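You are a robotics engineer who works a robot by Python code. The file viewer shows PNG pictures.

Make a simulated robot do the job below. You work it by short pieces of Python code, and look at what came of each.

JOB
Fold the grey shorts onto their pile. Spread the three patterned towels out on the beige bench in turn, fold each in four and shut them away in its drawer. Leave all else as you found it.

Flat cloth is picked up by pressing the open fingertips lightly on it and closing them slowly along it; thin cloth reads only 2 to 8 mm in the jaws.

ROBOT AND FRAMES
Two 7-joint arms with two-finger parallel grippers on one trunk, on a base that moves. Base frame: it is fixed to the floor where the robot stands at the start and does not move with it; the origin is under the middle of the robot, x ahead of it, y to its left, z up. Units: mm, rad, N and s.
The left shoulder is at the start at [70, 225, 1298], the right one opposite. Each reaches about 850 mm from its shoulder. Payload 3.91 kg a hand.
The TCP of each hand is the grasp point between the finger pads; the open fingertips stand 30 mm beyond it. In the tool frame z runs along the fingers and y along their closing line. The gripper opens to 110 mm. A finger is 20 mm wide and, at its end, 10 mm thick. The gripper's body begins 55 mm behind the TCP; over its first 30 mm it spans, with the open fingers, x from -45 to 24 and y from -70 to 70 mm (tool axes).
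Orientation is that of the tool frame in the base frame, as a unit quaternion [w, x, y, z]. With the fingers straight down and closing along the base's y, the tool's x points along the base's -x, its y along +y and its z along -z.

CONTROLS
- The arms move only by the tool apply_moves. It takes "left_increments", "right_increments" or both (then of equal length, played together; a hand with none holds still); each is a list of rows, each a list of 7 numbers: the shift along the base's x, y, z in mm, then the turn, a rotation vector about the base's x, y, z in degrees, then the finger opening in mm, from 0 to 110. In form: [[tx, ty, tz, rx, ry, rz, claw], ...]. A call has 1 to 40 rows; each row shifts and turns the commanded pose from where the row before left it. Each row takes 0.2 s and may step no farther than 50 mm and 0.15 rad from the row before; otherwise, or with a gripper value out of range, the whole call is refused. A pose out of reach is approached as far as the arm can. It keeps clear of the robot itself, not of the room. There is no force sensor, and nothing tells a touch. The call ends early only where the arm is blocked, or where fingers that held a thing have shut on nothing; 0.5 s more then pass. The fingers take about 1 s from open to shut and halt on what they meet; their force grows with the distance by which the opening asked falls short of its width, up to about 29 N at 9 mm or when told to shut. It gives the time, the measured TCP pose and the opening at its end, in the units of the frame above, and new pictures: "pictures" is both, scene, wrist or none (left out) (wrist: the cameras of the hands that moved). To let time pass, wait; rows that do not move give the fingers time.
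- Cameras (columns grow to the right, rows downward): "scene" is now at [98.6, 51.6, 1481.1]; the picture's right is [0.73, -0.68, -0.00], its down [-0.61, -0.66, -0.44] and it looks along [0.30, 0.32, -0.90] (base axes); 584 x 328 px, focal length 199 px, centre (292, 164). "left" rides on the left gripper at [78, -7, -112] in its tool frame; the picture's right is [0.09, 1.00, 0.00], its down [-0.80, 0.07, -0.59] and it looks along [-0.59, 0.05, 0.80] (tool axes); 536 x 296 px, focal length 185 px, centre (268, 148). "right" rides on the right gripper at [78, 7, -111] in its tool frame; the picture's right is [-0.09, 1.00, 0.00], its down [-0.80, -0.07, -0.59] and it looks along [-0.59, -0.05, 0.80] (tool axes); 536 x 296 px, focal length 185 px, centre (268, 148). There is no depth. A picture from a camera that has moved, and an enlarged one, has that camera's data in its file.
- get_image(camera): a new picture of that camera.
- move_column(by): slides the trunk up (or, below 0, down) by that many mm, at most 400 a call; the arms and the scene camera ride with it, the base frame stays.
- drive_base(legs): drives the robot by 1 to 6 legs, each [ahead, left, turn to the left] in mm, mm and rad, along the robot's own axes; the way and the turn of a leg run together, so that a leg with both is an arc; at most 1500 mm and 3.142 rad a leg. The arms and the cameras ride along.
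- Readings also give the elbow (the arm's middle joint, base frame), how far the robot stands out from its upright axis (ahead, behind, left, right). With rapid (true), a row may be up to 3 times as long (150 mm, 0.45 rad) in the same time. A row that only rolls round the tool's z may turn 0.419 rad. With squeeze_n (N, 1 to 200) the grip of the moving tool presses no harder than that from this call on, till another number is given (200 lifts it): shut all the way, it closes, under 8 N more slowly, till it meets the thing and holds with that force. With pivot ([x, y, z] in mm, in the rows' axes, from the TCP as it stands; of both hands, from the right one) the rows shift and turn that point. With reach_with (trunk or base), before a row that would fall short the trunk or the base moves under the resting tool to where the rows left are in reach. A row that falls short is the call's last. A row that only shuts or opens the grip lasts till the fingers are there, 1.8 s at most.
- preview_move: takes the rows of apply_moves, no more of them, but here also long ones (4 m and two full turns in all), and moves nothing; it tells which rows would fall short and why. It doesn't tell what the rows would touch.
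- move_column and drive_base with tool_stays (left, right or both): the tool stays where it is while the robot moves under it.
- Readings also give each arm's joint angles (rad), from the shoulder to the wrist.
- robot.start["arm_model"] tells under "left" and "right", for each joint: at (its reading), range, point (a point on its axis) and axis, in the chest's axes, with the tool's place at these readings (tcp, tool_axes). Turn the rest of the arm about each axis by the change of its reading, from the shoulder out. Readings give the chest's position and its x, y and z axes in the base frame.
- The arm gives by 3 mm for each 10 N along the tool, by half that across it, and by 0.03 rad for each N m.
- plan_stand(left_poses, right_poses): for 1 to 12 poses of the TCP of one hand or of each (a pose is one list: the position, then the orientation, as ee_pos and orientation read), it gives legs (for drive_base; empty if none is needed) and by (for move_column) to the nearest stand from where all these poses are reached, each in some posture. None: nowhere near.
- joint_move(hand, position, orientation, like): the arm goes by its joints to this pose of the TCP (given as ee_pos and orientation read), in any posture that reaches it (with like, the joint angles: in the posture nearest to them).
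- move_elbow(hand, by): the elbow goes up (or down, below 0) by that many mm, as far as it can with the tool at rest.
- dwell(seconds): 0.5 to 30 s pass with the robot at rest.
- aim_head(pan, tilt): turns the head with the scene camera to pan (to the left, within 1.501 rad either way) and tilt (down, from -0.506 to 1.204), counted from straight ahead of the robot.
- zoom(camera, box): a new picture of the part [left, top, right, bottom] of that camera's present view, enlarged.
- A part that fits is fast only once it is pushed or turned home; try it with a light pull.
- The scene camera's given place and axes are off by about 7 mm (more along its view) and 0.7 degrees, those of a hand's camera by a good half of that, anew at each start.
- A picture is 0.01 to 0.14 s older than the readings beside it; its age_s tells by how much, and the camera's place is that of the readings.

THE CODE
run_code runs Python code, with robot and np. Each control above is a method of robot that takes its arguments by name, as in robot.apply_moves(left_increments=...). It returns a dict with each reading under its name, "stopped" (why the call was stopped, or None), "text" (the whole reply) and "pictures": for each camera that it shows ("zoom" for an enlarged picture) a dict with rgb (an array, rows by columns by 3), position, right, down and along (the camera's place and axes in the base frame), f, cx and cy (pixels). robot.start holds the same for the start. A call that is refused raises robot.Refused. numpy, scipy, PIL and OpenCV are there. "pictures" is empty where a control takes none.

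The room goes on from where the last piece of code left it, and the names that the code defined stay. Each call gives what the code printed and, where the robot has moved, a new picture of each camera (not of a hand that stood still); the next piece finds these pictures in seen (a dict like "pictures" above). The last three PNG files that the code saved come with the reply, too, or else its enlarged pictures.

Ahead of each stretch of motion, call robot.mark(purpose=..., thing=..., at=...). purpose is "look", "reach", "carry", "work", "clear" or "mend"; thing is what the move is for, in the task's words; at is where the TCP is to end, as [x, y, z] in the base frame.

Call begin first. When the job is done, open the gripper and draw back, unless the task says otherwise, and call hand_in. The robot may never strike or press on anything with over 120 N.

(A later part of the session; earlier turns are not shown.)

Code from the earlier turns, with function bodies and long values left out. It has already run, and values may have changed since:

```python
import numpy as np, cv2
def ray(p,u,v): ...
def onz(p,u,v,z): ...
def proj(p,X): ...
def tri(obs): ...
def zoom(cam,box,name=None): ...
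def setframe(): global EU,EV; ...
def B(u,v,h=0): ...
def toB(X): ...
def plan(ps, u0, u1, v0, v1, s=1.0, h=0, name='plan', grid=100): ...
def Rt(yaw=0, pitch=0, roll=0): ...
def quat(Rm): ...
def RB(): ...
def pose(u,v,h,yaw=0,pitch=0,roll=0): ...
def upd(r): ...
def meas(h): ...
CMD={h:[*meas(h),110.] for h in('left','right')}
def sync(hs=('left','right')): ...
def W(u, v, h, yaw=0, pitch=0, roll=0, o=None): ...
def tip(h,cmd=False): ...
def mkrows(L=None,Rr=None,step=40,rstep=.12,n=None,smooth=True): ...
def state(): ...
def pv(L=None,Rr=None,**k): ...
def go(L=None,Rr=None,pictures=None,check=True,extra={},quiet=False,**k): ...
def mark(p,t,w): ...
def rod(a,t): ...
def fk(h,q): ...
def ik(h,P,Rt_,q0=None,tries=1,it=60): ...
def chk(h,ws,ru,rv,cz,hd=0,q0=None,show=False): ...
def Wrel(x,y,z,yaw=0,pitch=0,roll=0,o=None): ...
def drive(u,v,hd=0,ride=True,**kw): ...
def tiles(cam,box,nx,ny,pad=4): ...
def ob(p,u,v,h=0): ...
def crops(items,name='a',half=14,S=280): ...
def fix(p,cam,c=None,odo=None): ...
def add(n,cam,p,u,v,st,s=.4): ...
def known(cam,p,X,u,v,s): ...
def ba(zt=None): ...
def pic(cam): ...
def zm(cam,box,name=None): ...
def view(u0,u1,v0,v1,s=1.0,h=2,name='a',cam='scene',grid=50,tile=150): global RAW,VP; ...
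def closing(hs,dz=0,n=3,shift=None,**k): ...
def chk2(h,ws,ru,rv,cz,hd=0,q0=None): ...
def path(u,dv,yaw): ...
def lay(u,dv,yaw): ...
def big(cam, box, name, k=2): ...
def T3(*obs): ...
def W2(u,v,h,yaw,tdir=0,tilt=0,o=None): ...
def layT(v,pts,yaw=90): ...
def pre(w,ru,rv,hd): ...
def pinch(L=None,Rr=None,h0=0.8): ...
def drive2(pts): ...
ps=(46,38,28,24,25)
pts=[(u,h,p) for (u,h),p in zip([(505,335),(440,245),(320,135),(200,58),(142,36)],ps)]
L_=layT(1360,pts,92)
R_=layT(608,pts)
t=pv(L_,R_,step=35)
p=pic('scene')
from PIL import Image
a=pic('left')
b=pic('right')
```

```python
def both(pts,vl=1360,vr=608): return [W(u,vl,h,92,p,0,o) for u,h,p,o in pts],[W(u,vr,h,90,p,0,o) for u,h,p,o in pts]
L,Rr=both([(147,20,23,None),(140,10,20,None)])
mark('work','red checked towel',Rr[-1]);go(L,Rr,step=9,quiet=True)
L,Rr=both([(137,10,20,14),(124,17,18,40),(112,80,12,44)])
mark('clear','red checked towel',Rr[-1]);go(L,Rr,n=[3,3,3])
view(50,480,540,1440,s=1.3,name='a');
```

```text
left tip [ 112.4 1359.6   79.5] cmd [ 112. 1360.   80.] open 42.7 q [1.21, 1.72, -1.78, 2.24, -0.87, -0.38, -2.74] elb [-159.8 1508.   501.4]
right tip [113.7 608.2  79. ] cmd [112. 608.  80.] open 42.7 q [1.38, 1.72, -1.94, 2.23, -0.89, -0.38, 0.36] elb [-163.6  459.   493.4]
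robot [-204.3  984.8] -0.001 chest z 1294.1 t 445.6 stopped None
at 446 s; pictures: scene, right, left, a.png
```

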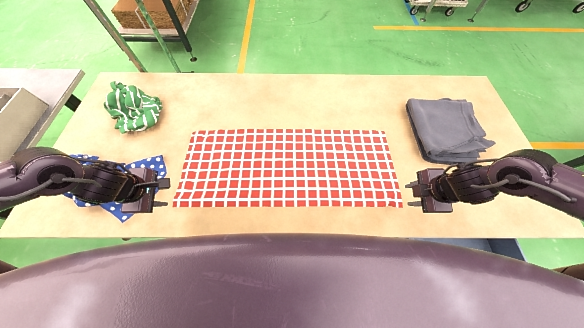

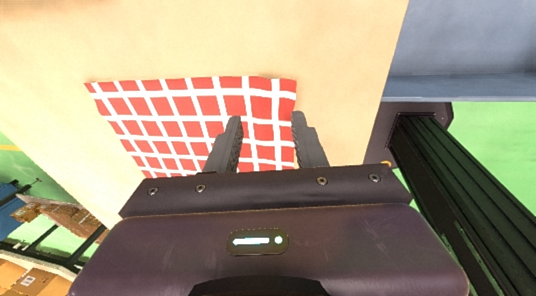

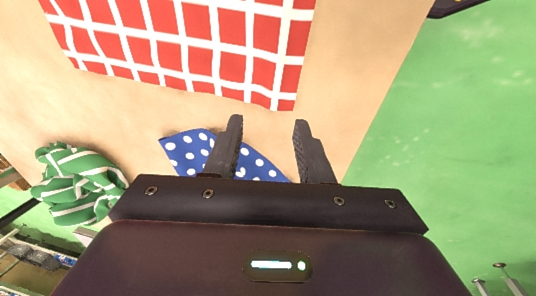

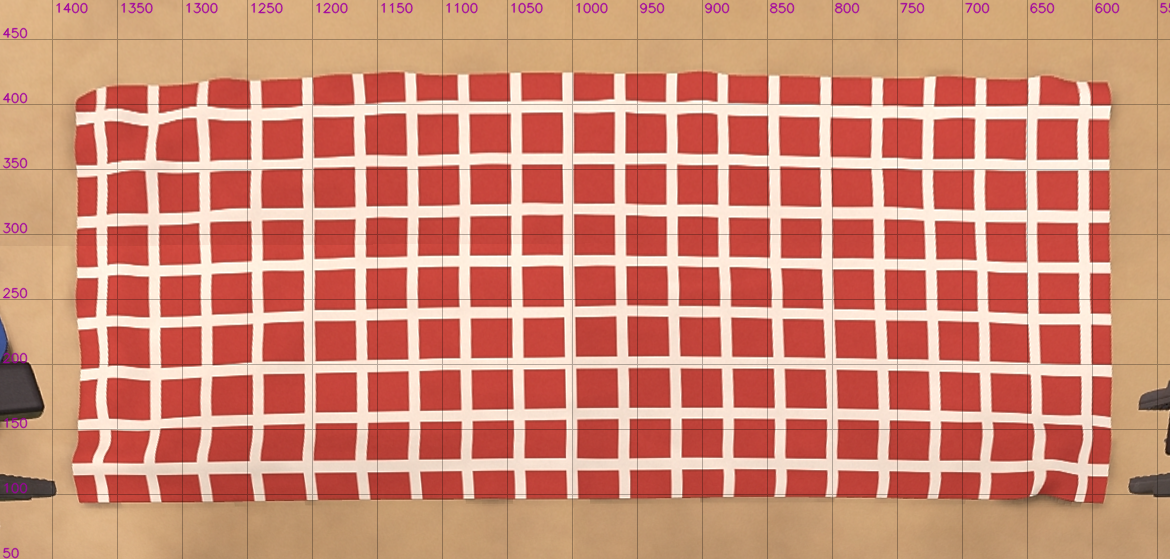

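```python
def pair(cu,cv,h,ang,sep,yl,yr,tdir=0,tl=0,tr=0,o=None):
    # two hands on a line through (cu,cv); ang = direction from right to left hand (0=+u, 90=+v)
    d=np.array([np.cos(np.radians(ang)),np.sin(np.radians(ang))])*sep/2
    return W2(cu+d[0],cv+d[1],h,yl+ang,tdir,tl,o),W2(cu-d[0],cv-d[1],h,yr+ang,tdir,tr,o)
for A,c in((50,(300,950)),(60,(300,960)),(45,(310,930))):
  e=np.array([-np.sin(np.radians(A)),np.cos(np.radians(A))]);c=np.array(c,float);s0=c-195*e
  for yr in(180,0):
    P=[pair(260,984,60,0,299,180,yr),pair(260,984,2,0,299,180,yr),pair(270,975,150,A*.15,299,180,yr,0,5,5),pair(320,930,310,A*.6,299,180,yr,A-90,15,15)]
    for s,h,t in((-20,405,25),(80,300,25),(180,195,25),(290,95,25),(395,10,25)):
        q=s0+s*e;P.append(pair(q[0],q[1],h,A,299,180,yr,A-90,t,t))
    print(A,c,yr)
    if yr==180:
        for x in chk2('left',[p[0] for p in P],-204,985,1294): print('  L',x)
    for x in chk2('right',[p[1] for p in P],-204,985,1294): print('  R',x)
print([j['range'] for j in robot.start['arm_model']['right']['joints']] if 'joints' in robot.start['arm_model']['right'] else robot.start['arm_model']['right'])
```

```text
50 [300. 950.] 180
  L (0, [1.5, -0.3, -2.5, 0.4, -0.9, 0.7, -0.5])
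  L (11, [1.2, -0.4, -2.5, 0.2, -0.9, 0.7, -0.6])
  L (0, [1.6, -0.1, -1.9, 0.7, -1.3, 0.2, -0.6])
  L (0, [1.9, 0.1, -2.0, 1.0, -1.2, 0.4, -0.1])
  L (37, [2.0, -0.2, -2.5, 0.5, -0.4, 1.0, 0.8])
  L (0, [1.8, 0.2, -1.8, 1.0, -1.1, 0.2, 0.2])
  L (0, [1.5, 0.6, -1.6, 1.5, -1.1, -0.1, 0.2])
  L (0, [1.1, 0.9, -1.4, 1.8, -1.0, -0.4, -0.0])
  L (0, [0.6, 1.1, -1.2, 1.9, -0.7, -0.4, -0.3])
  R (0, [1.5, 0.2, -2.0, 1.9, -1.2, -0.2, 0.1])
  R (0, [1.3, 0.2, -1.9, 1.7, -1.2, -0.4, -0.0])
  R (0, [1.8, 0.2, -2.0, 2.2, -1.2, -0.1, 0.2])
  R (0, [2.4, 0.5, -2.0, 2.2, -1.3, 0.4, -0.5])
  R (0, [2.4, 0.6, -2.2, 1.6, -1.4, 0.2, -1.6])
  R (0, [2.3, 0.6, -2.2, 2.0, -1.4, 0.1, -1.2])
  R (0, [2.1, 0.4, -2.2, 2.2, -1.3, -0.1, -0.7])
  R (0, [1.8, -0.1, -2.2, 2.1, -1.3, -0.3, -0.3])
  R (0, [1.4, -0.4, -2.3, 1.8, -1.4, -0.4, -0.1])
50 [300. 950.] 0
  R (21, [1.1, 0.3, -1.6, 1.8, -1.4, -0.4, 3.0])
  R (0, [1.0, 0.3, -1.6, 1.7, -1.4, -0.6, 3.0])
  R (30, [1.4, 0.5, -1.6, 2.1, -1.4, -0.2, 3.0])
  R (0, [2.4, 0.5, -2.0, 2.2, -1.3, 0.3, 2.7])
  R (0, [2.4, 0.6, -2.2, 1.6, -1.4, 0.2, 1.5])
  R (0, [2.3, 0.6, -2.2, 2.0, -1.4, 0.0, 2.0])
  R (0, [2.0, 0.4, -2.2, 2.2, -1.3, -0.1, 2.4])
  R (0, [1.7, -0.0, -2.2, 2.1, -1.4, -0.3, 2.8])
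  R (4, [1.4, -0.3, -2.3, 1.8, -1.4, -0.4, 3.0])
60 [300. 960.] 180
  L (0, [1.5, -0.3, -2.5, 0.4, -0.9, 0.7, -0.5])
  L (11, [1.2, -0.4, -2.5, 0.2, -0.9, 0.7, -0.6])
  L (0, [1.6, -0.1, -1.9, 0.7, -1.3, 0.2, -0.6])
  L (0, [1.9, 0.2, -1.9, 1.1, -1.2, 0.4, 0.0])
  L (16, [2.0, -0.2, -2.5, 0.5, -0.6, 1.0, 0.8])
  L (0, [1.8, 0.3, -1.8, 1.1, -1.1, 0.1, 0.4])
  L (0, [1.5, 0.7, -1.6, 1.6, -1.1, -0.2, 0.4])
  L (0, [1.0, 1.0, -1.4, 1.9, -1.0, -0.5, 0.2])
  L (0, [0.5, 1.2, -1.2, 2.0, -0.6, -0.6, -0.2])
  R (0, [1.5, 0.2, -2.0, 1.9, -1.2, -0.2, 0.1])
  R (0, [1.3, 0.2, -1.9, 1.7, -1.2, -0.4, -0.0])
  R (0, [1.8, 0.3, -2.0, 2.2, -1.2, -0.1, 0.1])
  R (0, [2.4, 0.6, -2.0, 2.3, -1.3, 0.3, -0.6])
  R (0, [2.3, 0.5, -2.2, 1.5, -1.4, 0.2, -1.8])
  R (0, [2.2, 0.6, -2.1, 1.9, -1.3, -0.0, -1.4])
  R (0, [2.0, 0.5, -2.2, 2.2, -1.3, -0.2, -1.0])
  R (0, [1.8, 0.1, -2.3, 2.2, -1.3, -0.4, -0.5])
  R (0, [1.4, -0.3, -2.3, 2.0, -1.4, -0.6, -0.2])
60 [300. 960.] 0
  R (21, [1.1, 0.3, -1.6, 1.8, -1.4, -0.4, 3.0])
  R (0, [1.0, 0.3, -1.6, 1.7, -1.4, -0.6, 3.0])
  R (26, [1.4, 0.5, -1.7, 2.1, -1.4, -0.2, 3.0])
  R (0, [2.3, 0.6, -2.0, 2.2, -1.3, 0.3, 2.5])
  R (0, [2.3, 0.5, -2.1, 1.5, -1.4, 0.2, 1.3])
  R (0, [2.2, 0.6, -2.1, 1.9, -1.4, -0.0, 1.7])
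  R (0, [2.0, 0.5, -2.1, 2.2, -1.3, -0.2, 2.1])
  R (0, [1.7, 0.1, -2.2, 2.2, -1.3, -0.5, 2.6])
  R (0, [1.4, -0.3, -2.3, 2.0, -1.4, -0.6, 2.9])
45 [310. 930.] 180
  L (0, [1.5, -0.3, -2.5, 0.4, -0.9, 0.7, -0.5])
  L (11, [1.2, -0.4, -2.5, 0.2, -0.9, 0.7, -0.6])
  L (0, [1.6, -0.1, -1.9, 0.7, -1.3, 0.2, -0.6])
  L (0, [1.9, 0.1, -2.0, 0.9, -1.2, 0.5, -0.2])
  L (34, [1.9, -0.4, -2.5, 0.2, -0.6, 1.0, 0.6])
  L (0, [1.8, 0.0, -1.8, 0.7, -1.1, 0.3, 0.0])
  L (0, [1.5, 0.5, -1.6, 1.3, -1.1, -0.1, 0.1])
  L (0, [1.1, 0.8, -1.4, 1.6, -1.0, -0.3, -0.1])
  L (0, [0.7, 1.0, -1.2, 1.7, -0.8, -0.3, -0.4])
  R (0, [1.5, 0.2, -2.0, 1.9, -1.2, -0.2, 0.1])
  R (0, [1.3, 0.2, -1.9, 1.7, -1.2, -0.4, -0.0])
  R (0, [1.8, 0.2, -2.0, 2.2, -1.2, -0.1, 0.2])
  R (0, [2.4, 0.4, -2.0, 2.2, -1.3, 0.4, -0.4])
  R (0, [2.5, 0.6, -2.3, 1.7, -1.4, 0.2, -1.5])
  R (0, [2.3, 0.6, -2.2, 2.0, -1.4, 0.1, -1.1])
  R (0, [2.1, 0.4, -2.2, 2.2, -1.3, -0.1, -0.7])
  R (0, [1.8, -0.1, -2.2, 2.1, -1.3, -0.2, -0.3])
  R (0, [1.4, -0.3, -2.3, 1.8, -1.4, -0.4, -0.1])
45 [310. 930.] 0
  R (21, [1.1, 0.3, -1.6, 1.8, -1.4, -0.4, 3.0])
  R (0, [1.0, 0.3, -1.6, 1.7, -1.4, -0.6, 3.0])
  R (32, [1.4, 0.5, -1.6, 2.1, -1.4, -0.2, 3.0])
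  R (0, [2.4, 0.4, -2.0, 2.2, -1.3, 0.4, 2.7])
  R (0, [2.5, 0.6, -2.3, 1.7, -1.4, 0.2, 1.6])
  R (0, [2.3, 0.6, -2.2, 2.0, -1.4, 0.1, 2.0])
  R (0, [2.1, 0.4, -2.2, 2.2, -1.3, -0.1, 2.5])
  R (0, [1.7, -0.0, -2.2, 2.1, -1.4, -0.3, 2.9])
  R (5, [1.4, -0.3, -2.2, 1.8, -1.4, -0.4, 3.0])
{'at': [0.16092, 0.00925, -0.81332, 1.42122, -1.20114, -1.4392, 2.00434], 'range': [[-1.15192, 2.96706], [-0.40143, 2.56563], [-2.56563, 2.56563], [0.03491, 2.51327], [-1.46608, 1.46608], [-2.00713, 2.00713], [-3.00197, 3.00197]], 'point': [[66.9, -157.8, 0.0], [66.9, -227.8, -0.1], [81.5, -228.5, -88.9], [129.3, -215.4, -294.0], [328.7, -13.4, -325.7], [297.5, 54.1, -335.4], [297.8, 54.4, -390.4]], 'axis': [[0.0, -1.0, -0.0022], [-0.9867, 0.0003, -0.1626], [0.1626, -0.0071, -0.9867], [0.7158, -0.6874, 0.1229], [0.0596, -0.1153, -0.9915], [0.9074, 0.4203, 0.0057], [0.0045, 0.0039, -1.0]], 'slides': [False, False, False, False, False, False, False], 'tcp': [298.4, 54.9, -525.4], 'tool_axes': [[-1.0, -0.0002, -0.0045], [-0.0003, 1.0, 0.0039], [0.0045, 0.0039, -1.0]]}
at 446 s; pictures: none, as the robot has not moved
```

```python
L=[W(270,1200,90,135,12,0,40),W(405,995,45,178,11,0,40)]
Rr=[W(112,790,85,135,6,0,40),W(113,970,45,178,0,0,40)]
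pv(L+[W(411,984,2,180,10,0,40)],Rr+[W(113,980,1,180,0,0,40)])
mark('reach','red checked towel',W(113,980,1,180));go(L,Rr,quiet=True)
pinch(L=(411,984,180,40,10),Rr=(113,980,180,40),h0=1.0)
view(50,480,540,1440,s=1.3,name='a');
```

```text
16 rows: every row is in reach
left tip [413.2 982.2   4.5] cmd [411.  984.    2.4] open 2.7 q [1.2, -0.15, -1.59, 0.45, -1.09, -0.29, -1.04] elb [ 139.7 1144.   388.4]
right tip [115.1 980.3   2.9] cmd [113. 980.   1.] open 2.6 q [1.29, 0.2, -1.97, 1.76, -1.16, -0.36, -0.04] elb [148.4 714.6 406.4]
robot [-204.2  984.8] -0.001 chest z 1294.4 t 454.9 stopped None
at 455 s; pictures: scene, right, left, a.png
```

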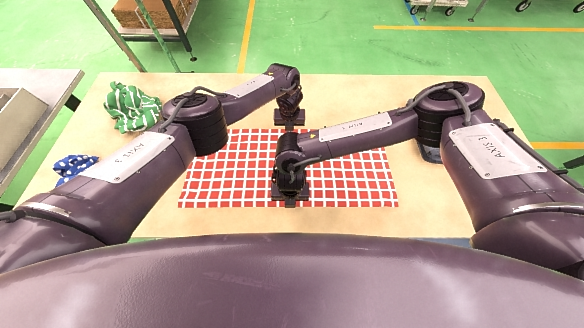

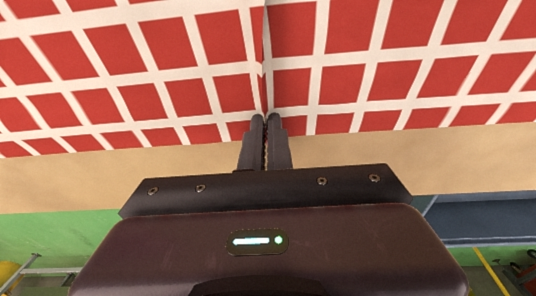

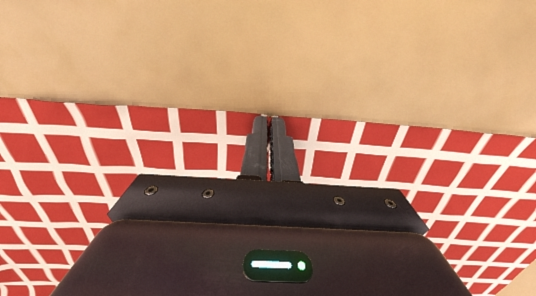

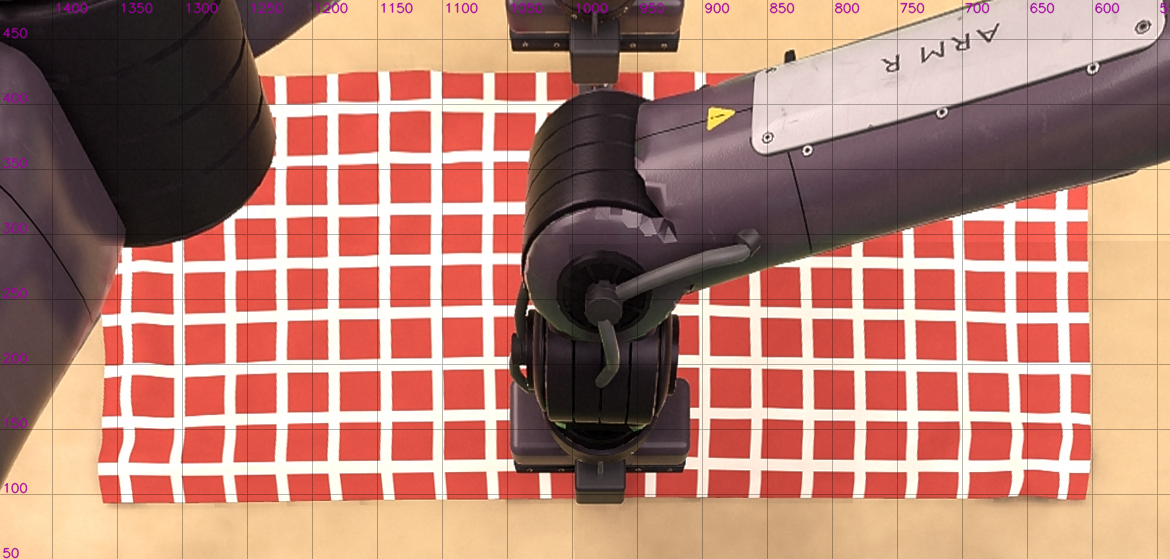

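```python
A=50;e=np.array([-np.sin(np.radians(A)),np.cos(np.radians(A))]);s0=np.array([290.,950])-195*e;SEP=298
q=s0-15*e
P1=[pair(264,982,70,0,SEP,180,180,0,11,2),pair(285,972,210,7,SEP,180,180,-10,18,10),pair(350,915,350,28,SEP,180,180,-25,28,22),pair(q[0],q[1],412,A,SEP,180,180,A-90,38,32)]
P2=[]
for s,h,t in((25,362,36),(95,295,33),(190,195,30),(295,95,28),(365,35,26)):
    q=s0+s*e;P2.append(pair(q[0],q[1],h,A,SEP,180,180,A-90,t,min(t,30)))
t=pv([p[0] for p in P1+P2],[p[1] for p in P1+P2])
if 'fall short' not in t:
    mark('work','red checked towel',P1[-1][1]);go([p[0] for p in P1],[p[1] for p in P1],step=36)
    big('scene',[180,20,420,220],'a')
```

```text
33 rows: right hand would fall short: row 33 (row 33: the arm would meet the robot's body; short by 29.0 mm and 0.017 rad; another posture of the arm reaches the last pose; with reach_with the robot looks for a place from which the rows are in reach)
at 455 s; pictures: scene
```

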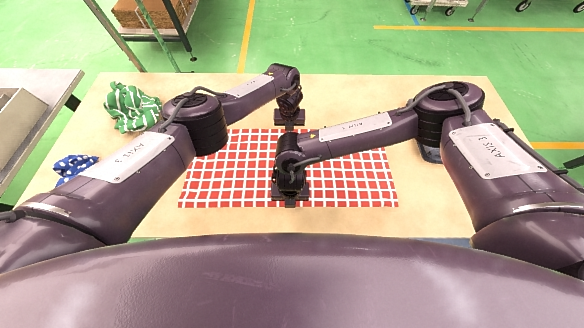

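```python
def lay1(A,c,tre=15,ts=40):
    e=np.array([-np.sin(np.radians(A)),np.cos(np.radians(A))]);s0=np.array(c,float)-195*e;q=s0-15*e;m=np.array([264,982.])
    a=m+(q-m)*.12;b=m+(q-m)*.48
    P1=[pair(264,982,70,0,SEP,180,180,0,11,2),pair(a[0],a[1],210,A*.14,SEP,180,180,-10,18,10),pair(b[0],b[1],350,A*.56,SEP,180,180,-25,30,22),pair(q[0],q[1],412,A,SEP,180,180,A-90,ts,30)]
    P2=[]
    for s,h,t,tr in((25,362,ts-2,30),(95,295,35,28),(190,195,30,25),(295,95,26,20),(365,35,24,tre),(392,10,22,tre)):
        q=s0+s*e;P2.append(pair(q[0],q[1],h,A,SEP,180,180,A-90,t,tr))
    return P1,P2
for A,c,tre,ts in((50,(290,950),12,38),(55,(305,945),15,42),(60,(305,950),18,40),(55,(315,935),20,45),(65,(310,950),20,42)):
    P1,P2=lay1(A,c,tre,ts);print(A,c,tre,ts);pv([p[0] for p in P1+P2],[p[1] for p in P1+P2])
```

```text
50 (290, 950) 12 38
34 rows: every row is in reach
55 (305, 945) 15 42
34 rows: every row is in reach
60 (305, 950) 18 40
35 rows: every row is in reach
55 (315, 935) 20 45
35 rows: every row is in reach
65 (310, 950) 20 42
35 rows: every row is in reach
at 455 s; pictures: scene
```

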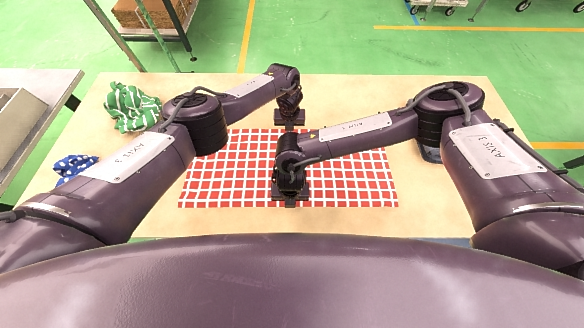

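```python
A=52;P1,P2=lay1(A,(298,945),15,41)
t=pv([p[0] for p in P1+P2],[p[1] for p in P1+P2])
if 'fall short' not in t:
    mark('work','red checked towel',P1[-1][1]);go([p[0] for p in P1],[p[1] for p in P1],step=36)
    big('scene',[180,20,420,220],'a')
```

```text
34 rows: every row is in reach
left tip [556.7 933.  411.4] cmd [555.2 933.1 412. ] open 2.7 q [1.74, 0.01, -1.26, 0.58, -1.16, -0.1, -0.14] elb [ 160.9 1191.2  551.4]
right tip [373.8 697.7 409.9] cmd [371.7 698.3 412. ] open 2.6 q [2.57, 0.52, -2.4, 1.73, -1.27, 0.25, -1.52] elb [ 22.7 619.2 711.4]
robot [-204.2  984.8] -0.001 chest z 1294.0 t 459.9 stopped None
at 463 s; pictures: scene, right, left, a.png
```

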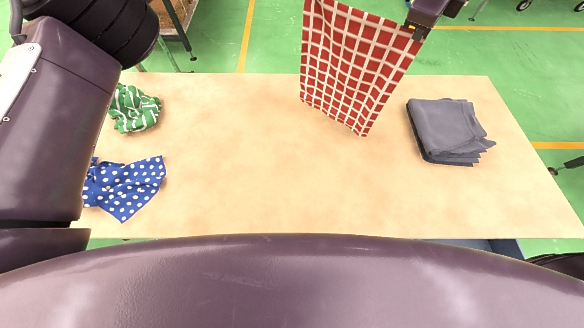

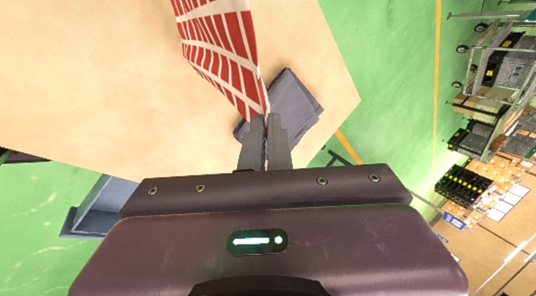

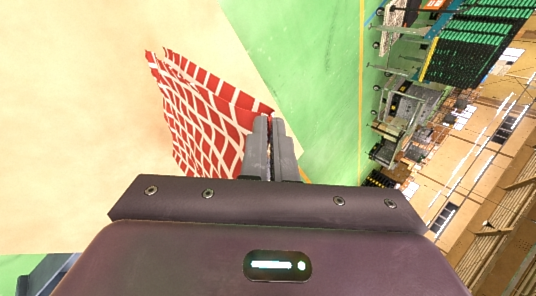

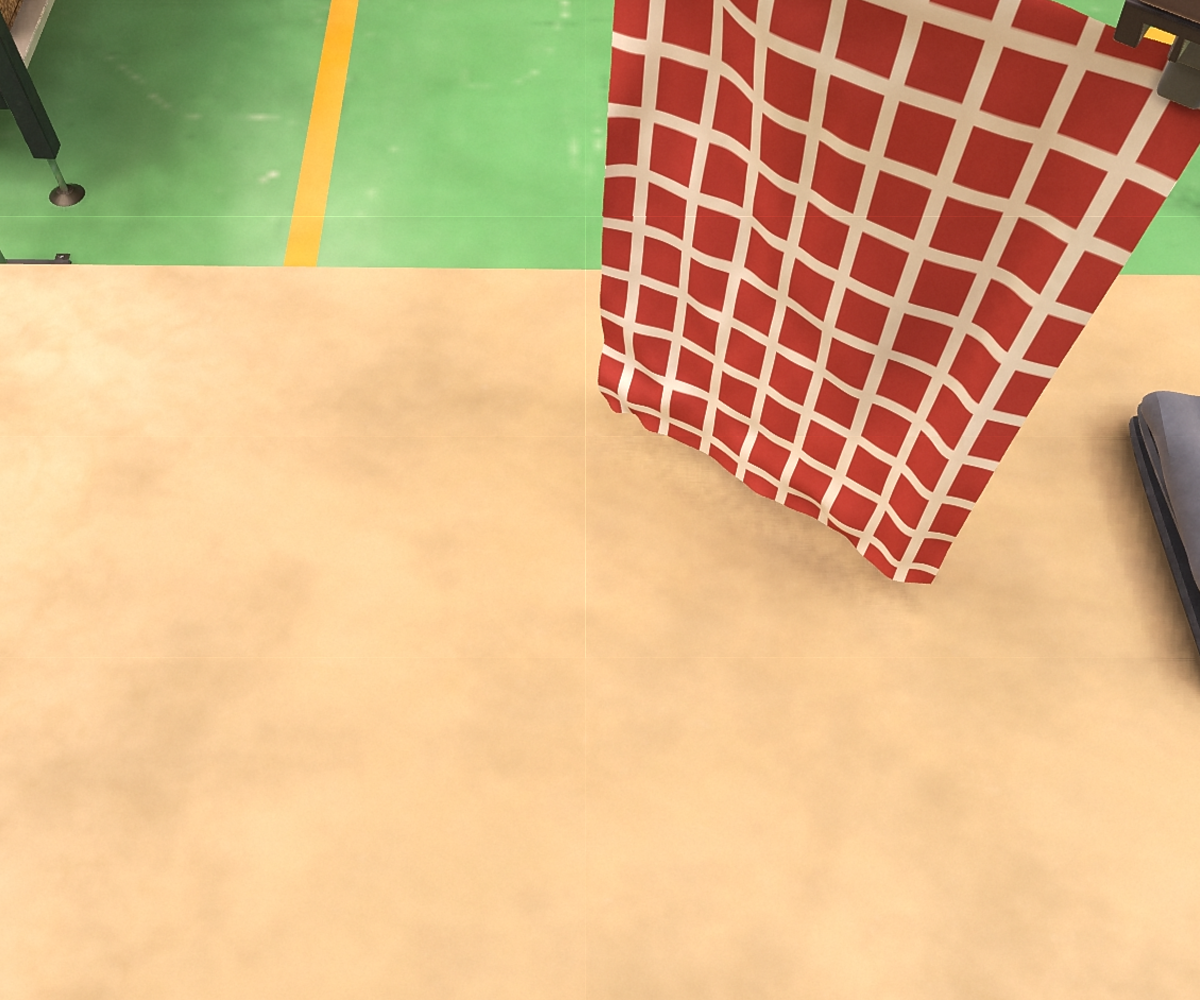

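```python
pl=zm('left',[110,20,310,200],'a');pr=zm('right',[130,0,330,130],'b');ps=zm('scene',[280,80,400,150],'c')
```

```text
at 463 s; pictures: a.png, b.png, c.png
```

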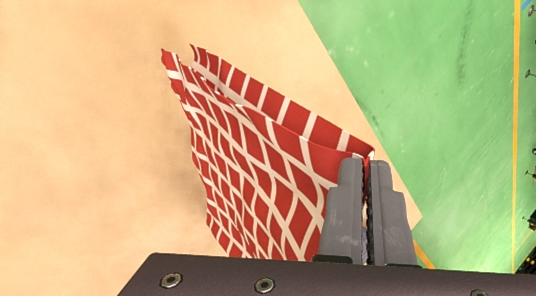

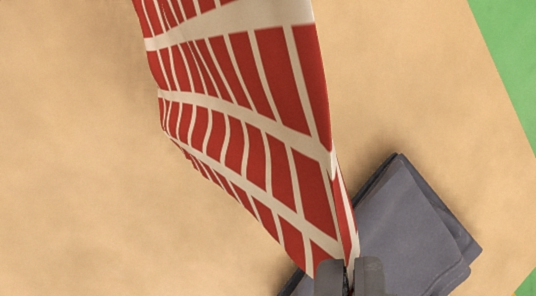

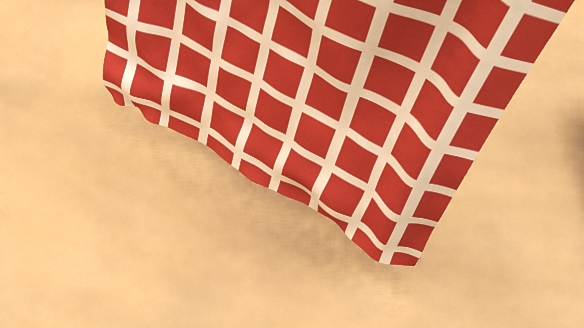

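```python
e=np.array([-np.sin(np.radians(A)),np.cos(np.radians(A))]);s0=np.array([298.,945])-195*e
P2=[]
for s,h,t,tr in((40,366,39,30),(112,300,35,28),(205,198,30,25),(305,95,26,20),(372,34,24,15)):
    q=s0+s*e;P2.append(pair(q[0],q[1],h,A,SEP,180,180,A-90,t,tr))
mark('work','red checked towel',P2[-1][1]);go([p[0] for p in P2],[p[1] for p in P2],step=32)
view(0,620,640,1300,s=1.5,name='a');
```

```text
left tip [ 251.3 1170.9   33.8] cmd [ 250.3 1171.4   34. ] open 2.7 q [0.84, 1.09, -1.39, 1.91, -0.74, -0.43, -0.16] elb [ -13.1 1463.9  395.4]
right tip [ 68.5 935.9  33.1] cmd [ 66.8 936.6  34. ] open 2.6 q [1.61, -0.14, -2.3, 2.05, -1.13, -0.37, -0.33] elb [160.2 815.  496.4]
robot [-204.3  984.8] -0.001 chest z 1296.1 t 468.6 stopped None
at 469 s; pictures: scene, right, left, a.png
```

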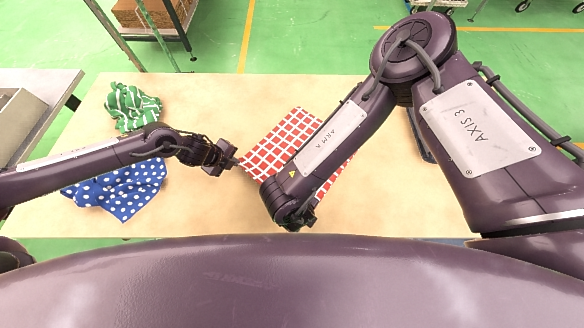

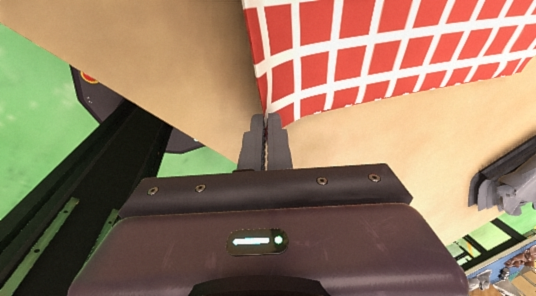

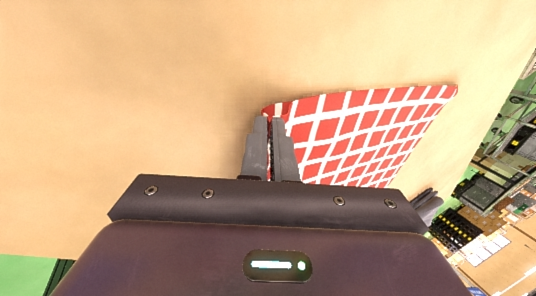

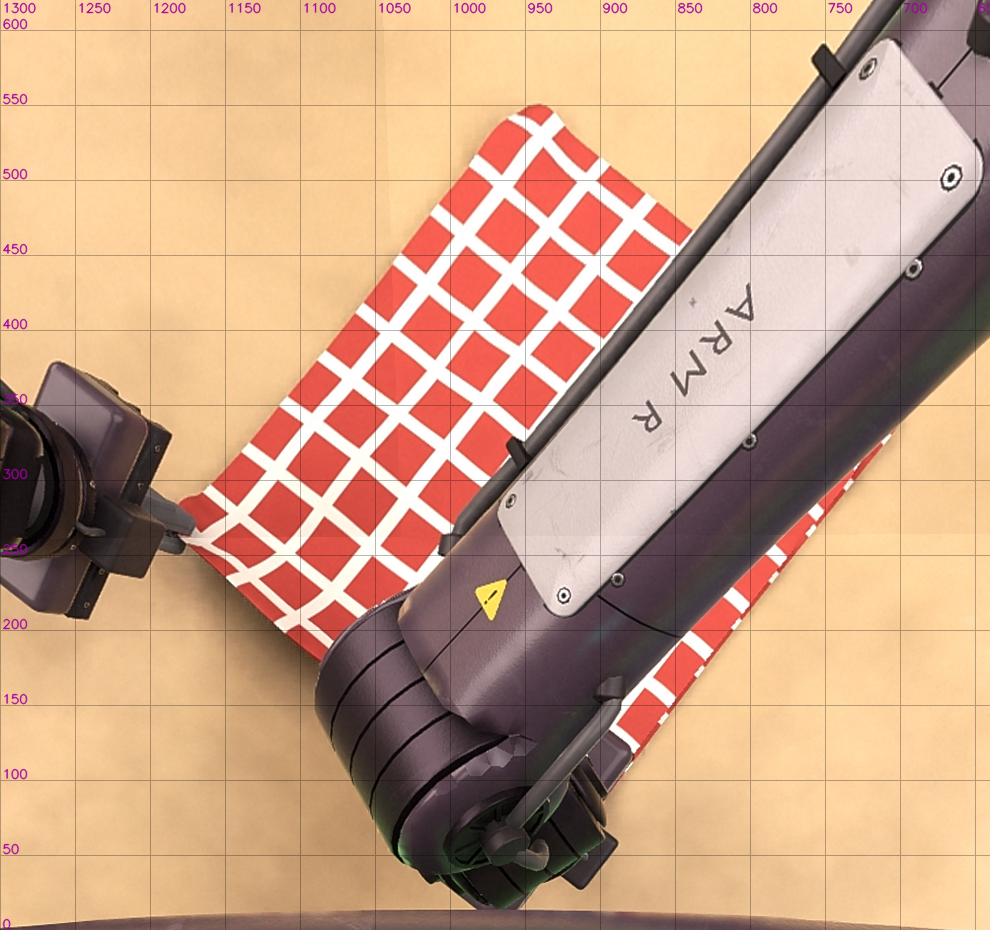

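```python
def pp(s,h,t,tr,o=None):
    q=s0+s*e;return pair(q[0],q[1],h,A,SEP,180,180,A-90,t,tr,o)
Pa=[pp(392,10,24,14)]
Pb=[pp(394,10,24,14,16),pp(404,26,22,10,30),pp(398,70,15,6,36)]
L3=W(190,1175,110,-90,0,0,56);R3=W(290,760,120,180,6,0,56)
t=pv([p[0] for p in Pa+Pb]+[L3],[p[1] for p in Pa+Pb]+[R3])
if 'fall short' not in t:
    mark('work','red checked towel',Pa[-1][1]);go([p[0] for p in Pa],[p[1] for p in Pa],step=14,quiet=True)
    mark('clear','red checked towel',R3);go([p[0] for p in Pb]+[L3],[p[1] for p in Pb]+[R3],n=[3,2,2,None],rstep=.14)
    view(0,620,640,1300,s=1.5,name='a');
```

```text
16 rows: every row is in reach
left tip [ 191.2 1173.9  110.3] cmd [ 190. 1175.  110.] open 54.7 q [1.31, 0.89, -1.58, 2.0, -1.45, -0.23, 1.09] elb [  64.1 1428.6  443.4]
right tip [292.7 759.7 118.9] cmd [290. 760. 120.] open 54.6 q [1.79, 0.77, -2.15, 1.77, -1.06, -0.01, -0.59] elb [ 87.9 560.5 535.4]
robot [-204.2  984.8] -0.001 chest z 1294.2 t 474.9 stopped None
at 475 s; pictures: scene, right, left, a.png
```

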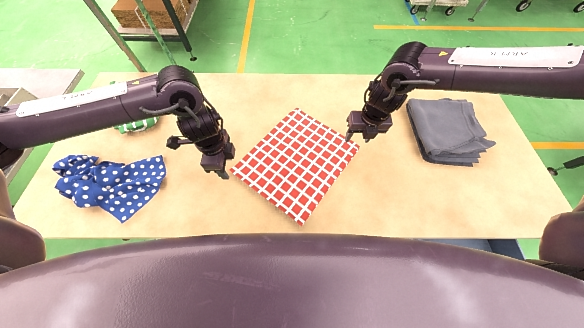

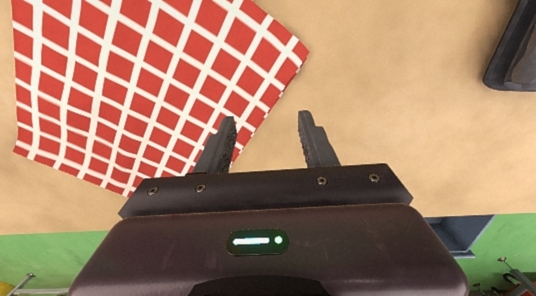

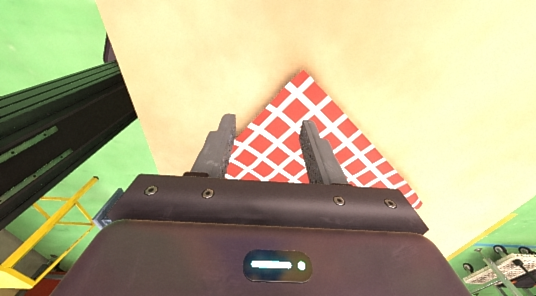

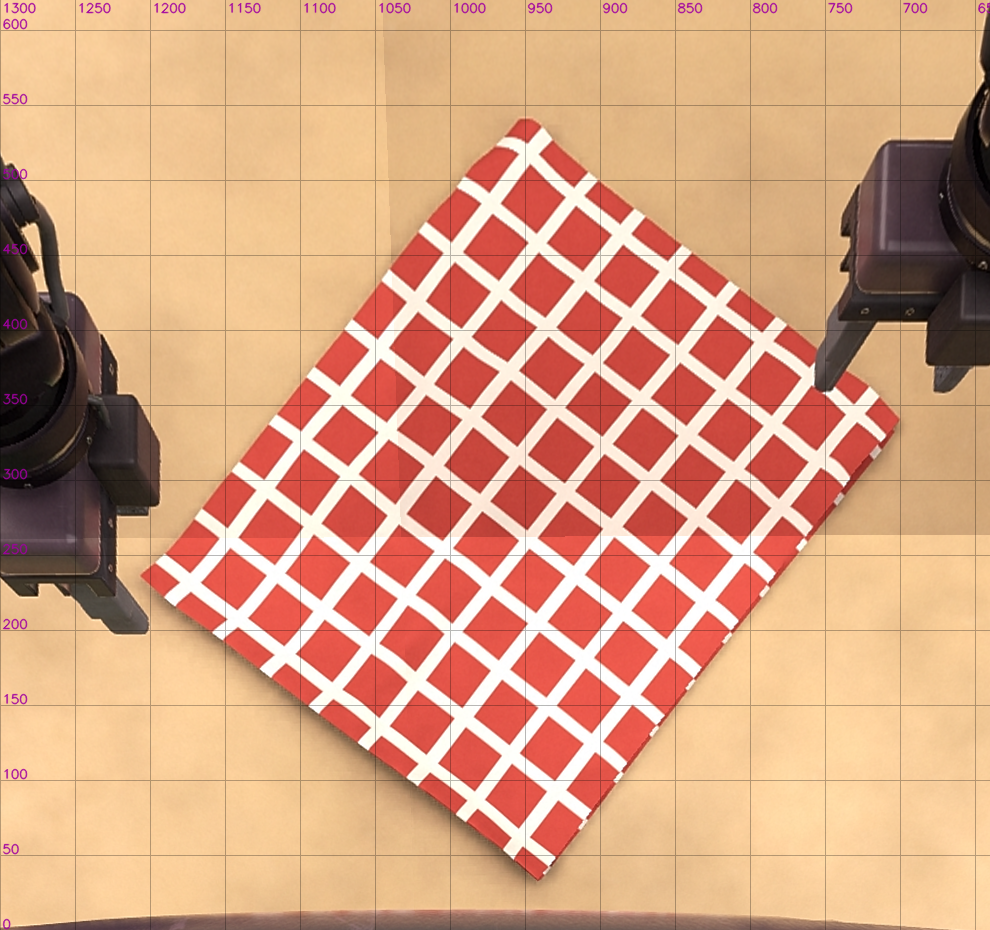

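```python
L=[W2(152,1060,45,-39,0,0,60)];Rr=[W2(424,841,45,141,-39,4,60)]
pv(L+[W2(152,1060,2,-39,0,0,60)],Rr+[W2(424,841,2,141,-39,4,60)])
mark('reach','red checked towel',W2(424,841,2,141));go(L,Rr,rstep=.14)
pl=zm('left',[148,20,388,152],'a');pr=zm('right',[148,20,388,152],'b')
```

```text
10 rows: every row is in reach
left tip [ 153.  1059.2   45.3] cmd [ 152. 1060.   45.] open 60.7 q [1.35, 0.49, -1.87, 1.91, -1.24, -0.32, 2.28] elb [ 132.9 1331.8  430.4]
right tip [426.6 839.9  43.9] cmd [424. 841.  45.] open 60.5 q [1.45, 0.12, -2.07, 0.72, -1.1, 0.22, -0.18] elb [161.9 740.7 450.4]
robot [-204.2  984.8] -0.001 chest z 1294.0 t 478.0 stopped None
at 478 s; pictures: scene, right, left, a.png, b.png
```

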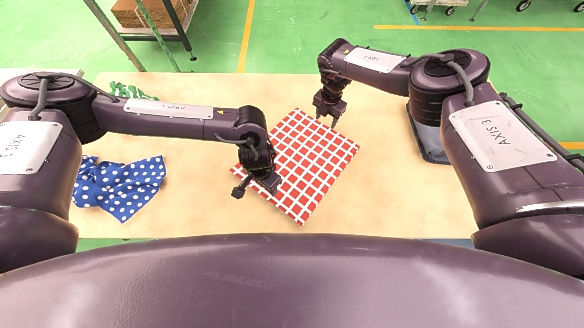

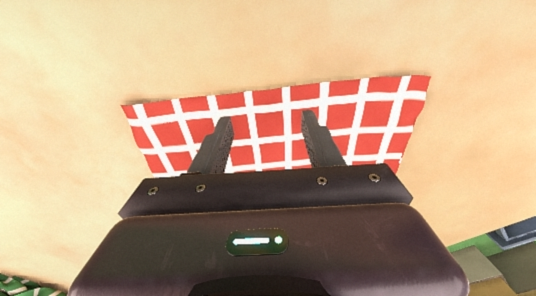

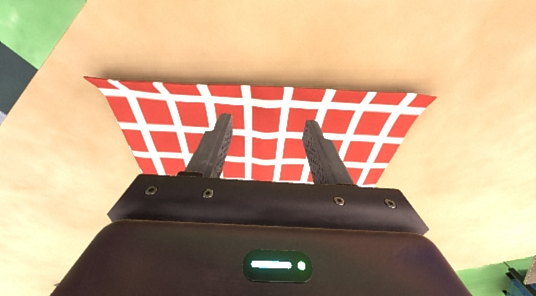

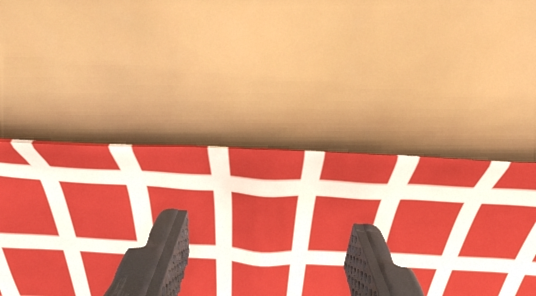

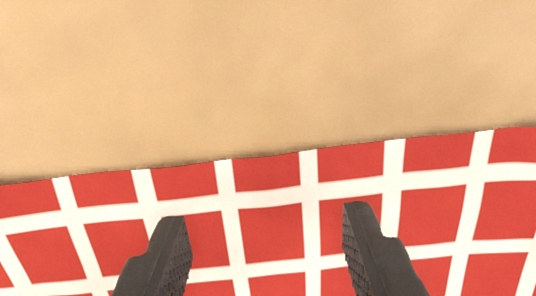

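```python
def squeeze(hs):
    upd(robot.apply_moves(**{h+'_increments':[[0,0,0,0,0,0,0]] for h in hs},squeeze_n=6))
    upd(robot.apply_moves(**{h+'_increments':[[0,0,0,0,0,0,0]] for h in hs},squeeze_n=200))
    for h in hs: CMD[h][2]=0.
    state()
go([W2(151,1060,13,-39,0,0,60),W2(151,1060,2.2,-39,0,0,60)],[W2(421,841,13,141,-39,4,60),W2(421,841,2.4,141,-39,4,60)],step=[32,5])
squeeze(['left','right'])
pl=zm('left',[148,20,388,152],'a');pr=zm('right',[148,20,388,152],'b')
```

```text
left tip [ 151.8 1059.2    3.5] cmd [ 151.  1060.     2.2] open 59.5 q [1.27, 0.46, -1.91, 1.81, -1.16, -0.37, 2.2] elb [ 128.8 1325.4  407.4]
right tip [423.8 840.7   4.2] cmd [421.  841.    2.4] open 59.7 q [1.35, 0.04, -2.12, 0.56, -1.05, 0.26, -0.22] elb [156.5 762.8 420.4]
robot [-204.3  984.8] -0.001 chest z 1294.1 t 479.7 stopped None
left tip [ 151.8 1059.2    3.7] cmd [ 151.  1060.     2.2] open 10.9 q [1.28, 0.46, -1.93, 1.81, -1.15, -0.36, 2.2] elb [ 130.8 1325.   410.4]
right tip [423.8 841.1   4.5] cmd [421.  841.    2.4] open 5.3 q [1.36, 0.06, -2.1, 0.59, -1.04, 0.24, -0.21] elb [156.5 756.8 422.4]
robot [-204.2  984.8] -0.001 chest z 1293.9 t 485.8 stopped None
at 486 s; pictures: scene, right, left, a.png, b.png
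```

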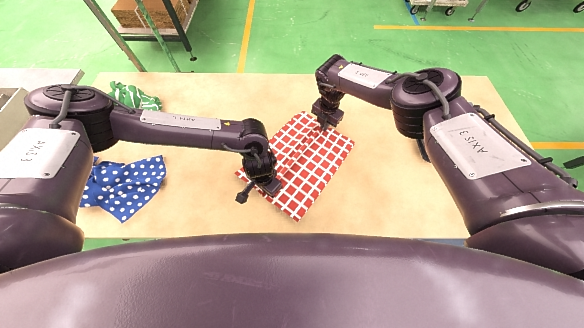

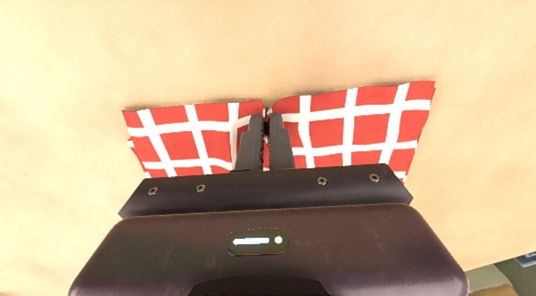

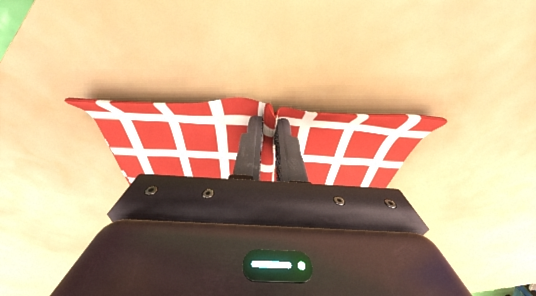

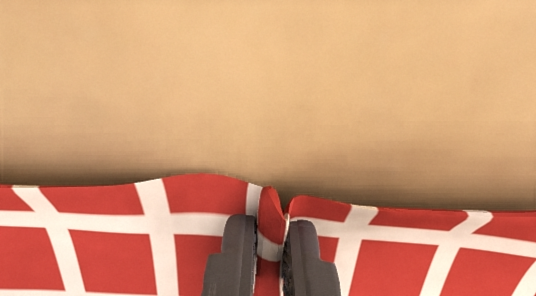

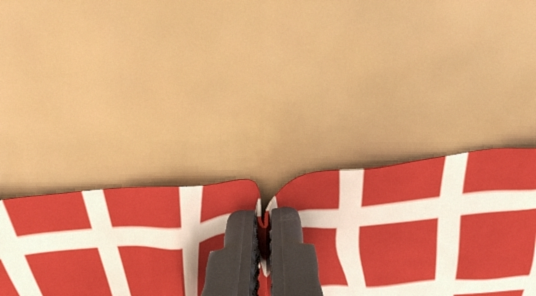

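```python
A2=np.degrees(np.arctan2(1060-841,151-421));SEP2=float(np.hypot(1060-841,151-421));print(A2,SEP2)
# pair(): ang 141 now; yaws relative to ang: left -180, right 0
a=pair(286,950.5,70,A2,SEP2,-180,0,-39,0,4)
mark('work','red checked towel',a[1]);go([a[0]],[a[1]],step=18)
pl=zm('left',[68,20,468,240],'a');pr=zm('right',[68,20,468,240],'b');big('scene',[220,90,380,240],'c')
```

```text
140.95410743116503 347.65068675324085
left tip [ 151.6 1060.    69.5] cmd [ 151. 1060.   70.] open 10.7 q [1.45, 0.49, -1.9, 1.97, -1.25, -0.25, 2.34] elb [ 137.2 1333.1  456.4]
right tip [422.1 840.1  69.2] cmd [421. 841.  70.] open 5.1 q [1.5, 0.18, -2.02, 0.84, -1.15, 0.18, -0.16] elb [161.9 722.5 466.4]
robot [-204.2  984.8] -0.001 chest z 1293.6 t 487.7 stopped None
at 488 s; pictures: scene, right, left, a.png, b.png, c.png
```

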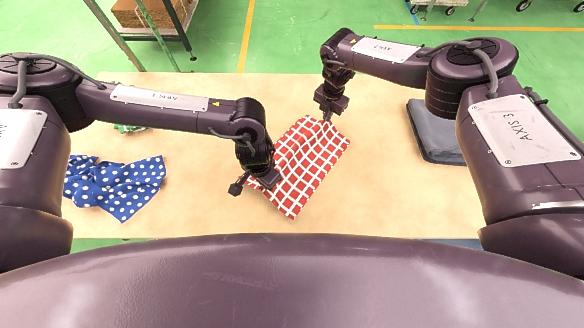

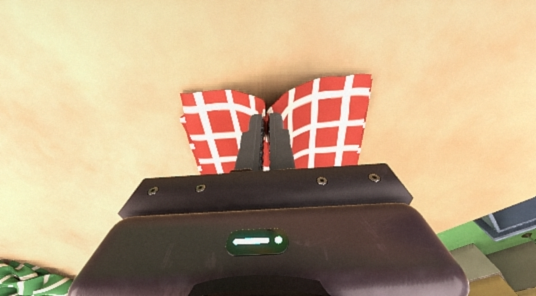

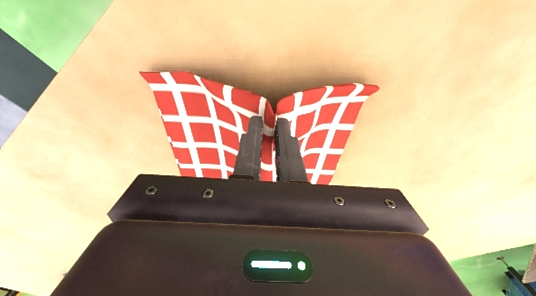

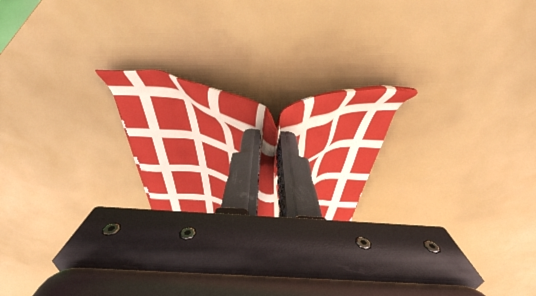

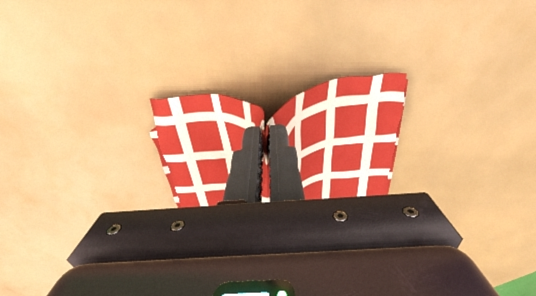

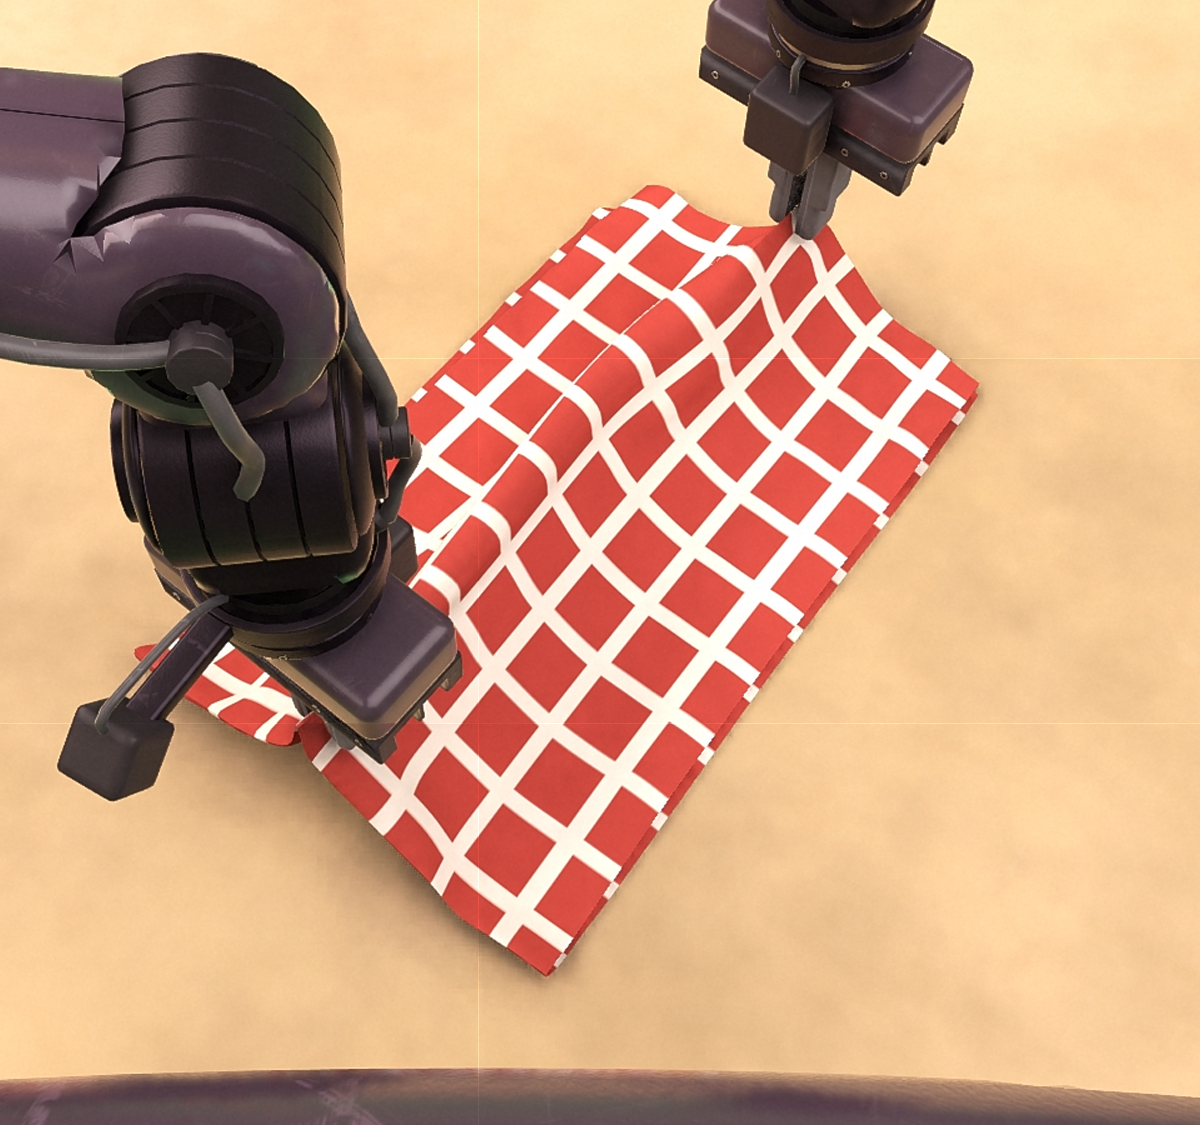

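```python
P=[pair(284,953,135,136,SEP2,-180,0,-39,0,3),pair(275,970,185,115,SEP2+1,-180,0,0,3,3),pair(260,985,195,90,SEP2+2,-180,0,0,8,8)]
mark('carry','red checked towel',P[-1][1]);go([p[0] for p in P],[p[1] for p in P],step=28)
D=[pair(u,402,h,90,SEP2+2,-180,0,0,t,t) for u,h,t in((-60,120,10),(-45,-55,15),(-120,-130,15),(-190,-195,15))]
for ru in(-560,-530):
    print(ru,chk2('left',[p[0] for p in D],ru,402,1294),chk2('right',[p[1] for p in D],ru,402,1294))
pl=zm('left',[68,0,468,220],'a');pr=zm('right',[68,0,468,220],'b');big('scene',[200,60,390,220],'c')
```

```text
left tip [ 260.2 1159.6  194.5] cmd [ 260.  1159.8  195. ] open 4.1 q [1.97, 0.74, -2.09, 2.0, -1.19, 0.03, 1.22] elb [  85.2 1397.6  578.3]
right tip [261.1 809.1 194.4] cmd [260.  810.2 195. ] open 4.9 q [1.89, 0.76, -1.98, 1.99, -1.25, -0.01, 1.2] elb [ 85.4 564.  560.4]
robot [-204.2  984.8] -0.001 chest z 1294.9 t 491.1 stopped None
-560 [(0, [1.5, 0.7, -1.8, 1.8, -1.2, -0.2, 1.0]), (0, [0.8, 0.6, -1.4, 1.4, -0.9, -0.6, 0.4]), (0, [0.5, 0.7, -1.2, 1.4, -0.6, -0.8, 0.1]), (0, [0.3, 0.6, -1.2, 1.4, -0.3, -0.7, -0.1])] [(0, [1.5, 0.7, -1.8, 1.8, -1.2, -0.2, 1.0]), (0, [0.8, 0.6, -1.4, 1.4, -0.9, -0.6, 0.4]), (0, [0.5, 0.7, -1.2, 1.4, -0.6, -0.8, 0.1]), (0, [0.3, 0.6, -1.2, 1.4, -0.3, -0.7, -0.1])]
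-530 [(0, [1.5, 0.8, -1.8, 1.9, -1.2, -0.3, 1.1]), (0, [0.8, 0.7, -1.4, 1.5, -0.9, -0.7, 0.5]), (0, [0.4, 0.7, -1.2, 1.5, -0.6, -0.8, 0.1]), (0, [0.2, 0.7, -1.2, 1.4, -0.2, -0.8, -0.1])] [(0, [1.5, 0.8, -1.8, 1.9, -1.2, -0.3, 1.1]), (0, [0.8, 0.7, -1.4, 1.5, -0.9, -0.7, 0.5]), (0, [0.4, 0.7, -1.2, 1.5, -0.6, -0.8, 0.1]), (0, [0.2, 0.7, -1.2, 1.4, -0.2, -0.8, -0.1])]
at 492 s; pictures: scene, right, left, a.png, b.png, c.png
```

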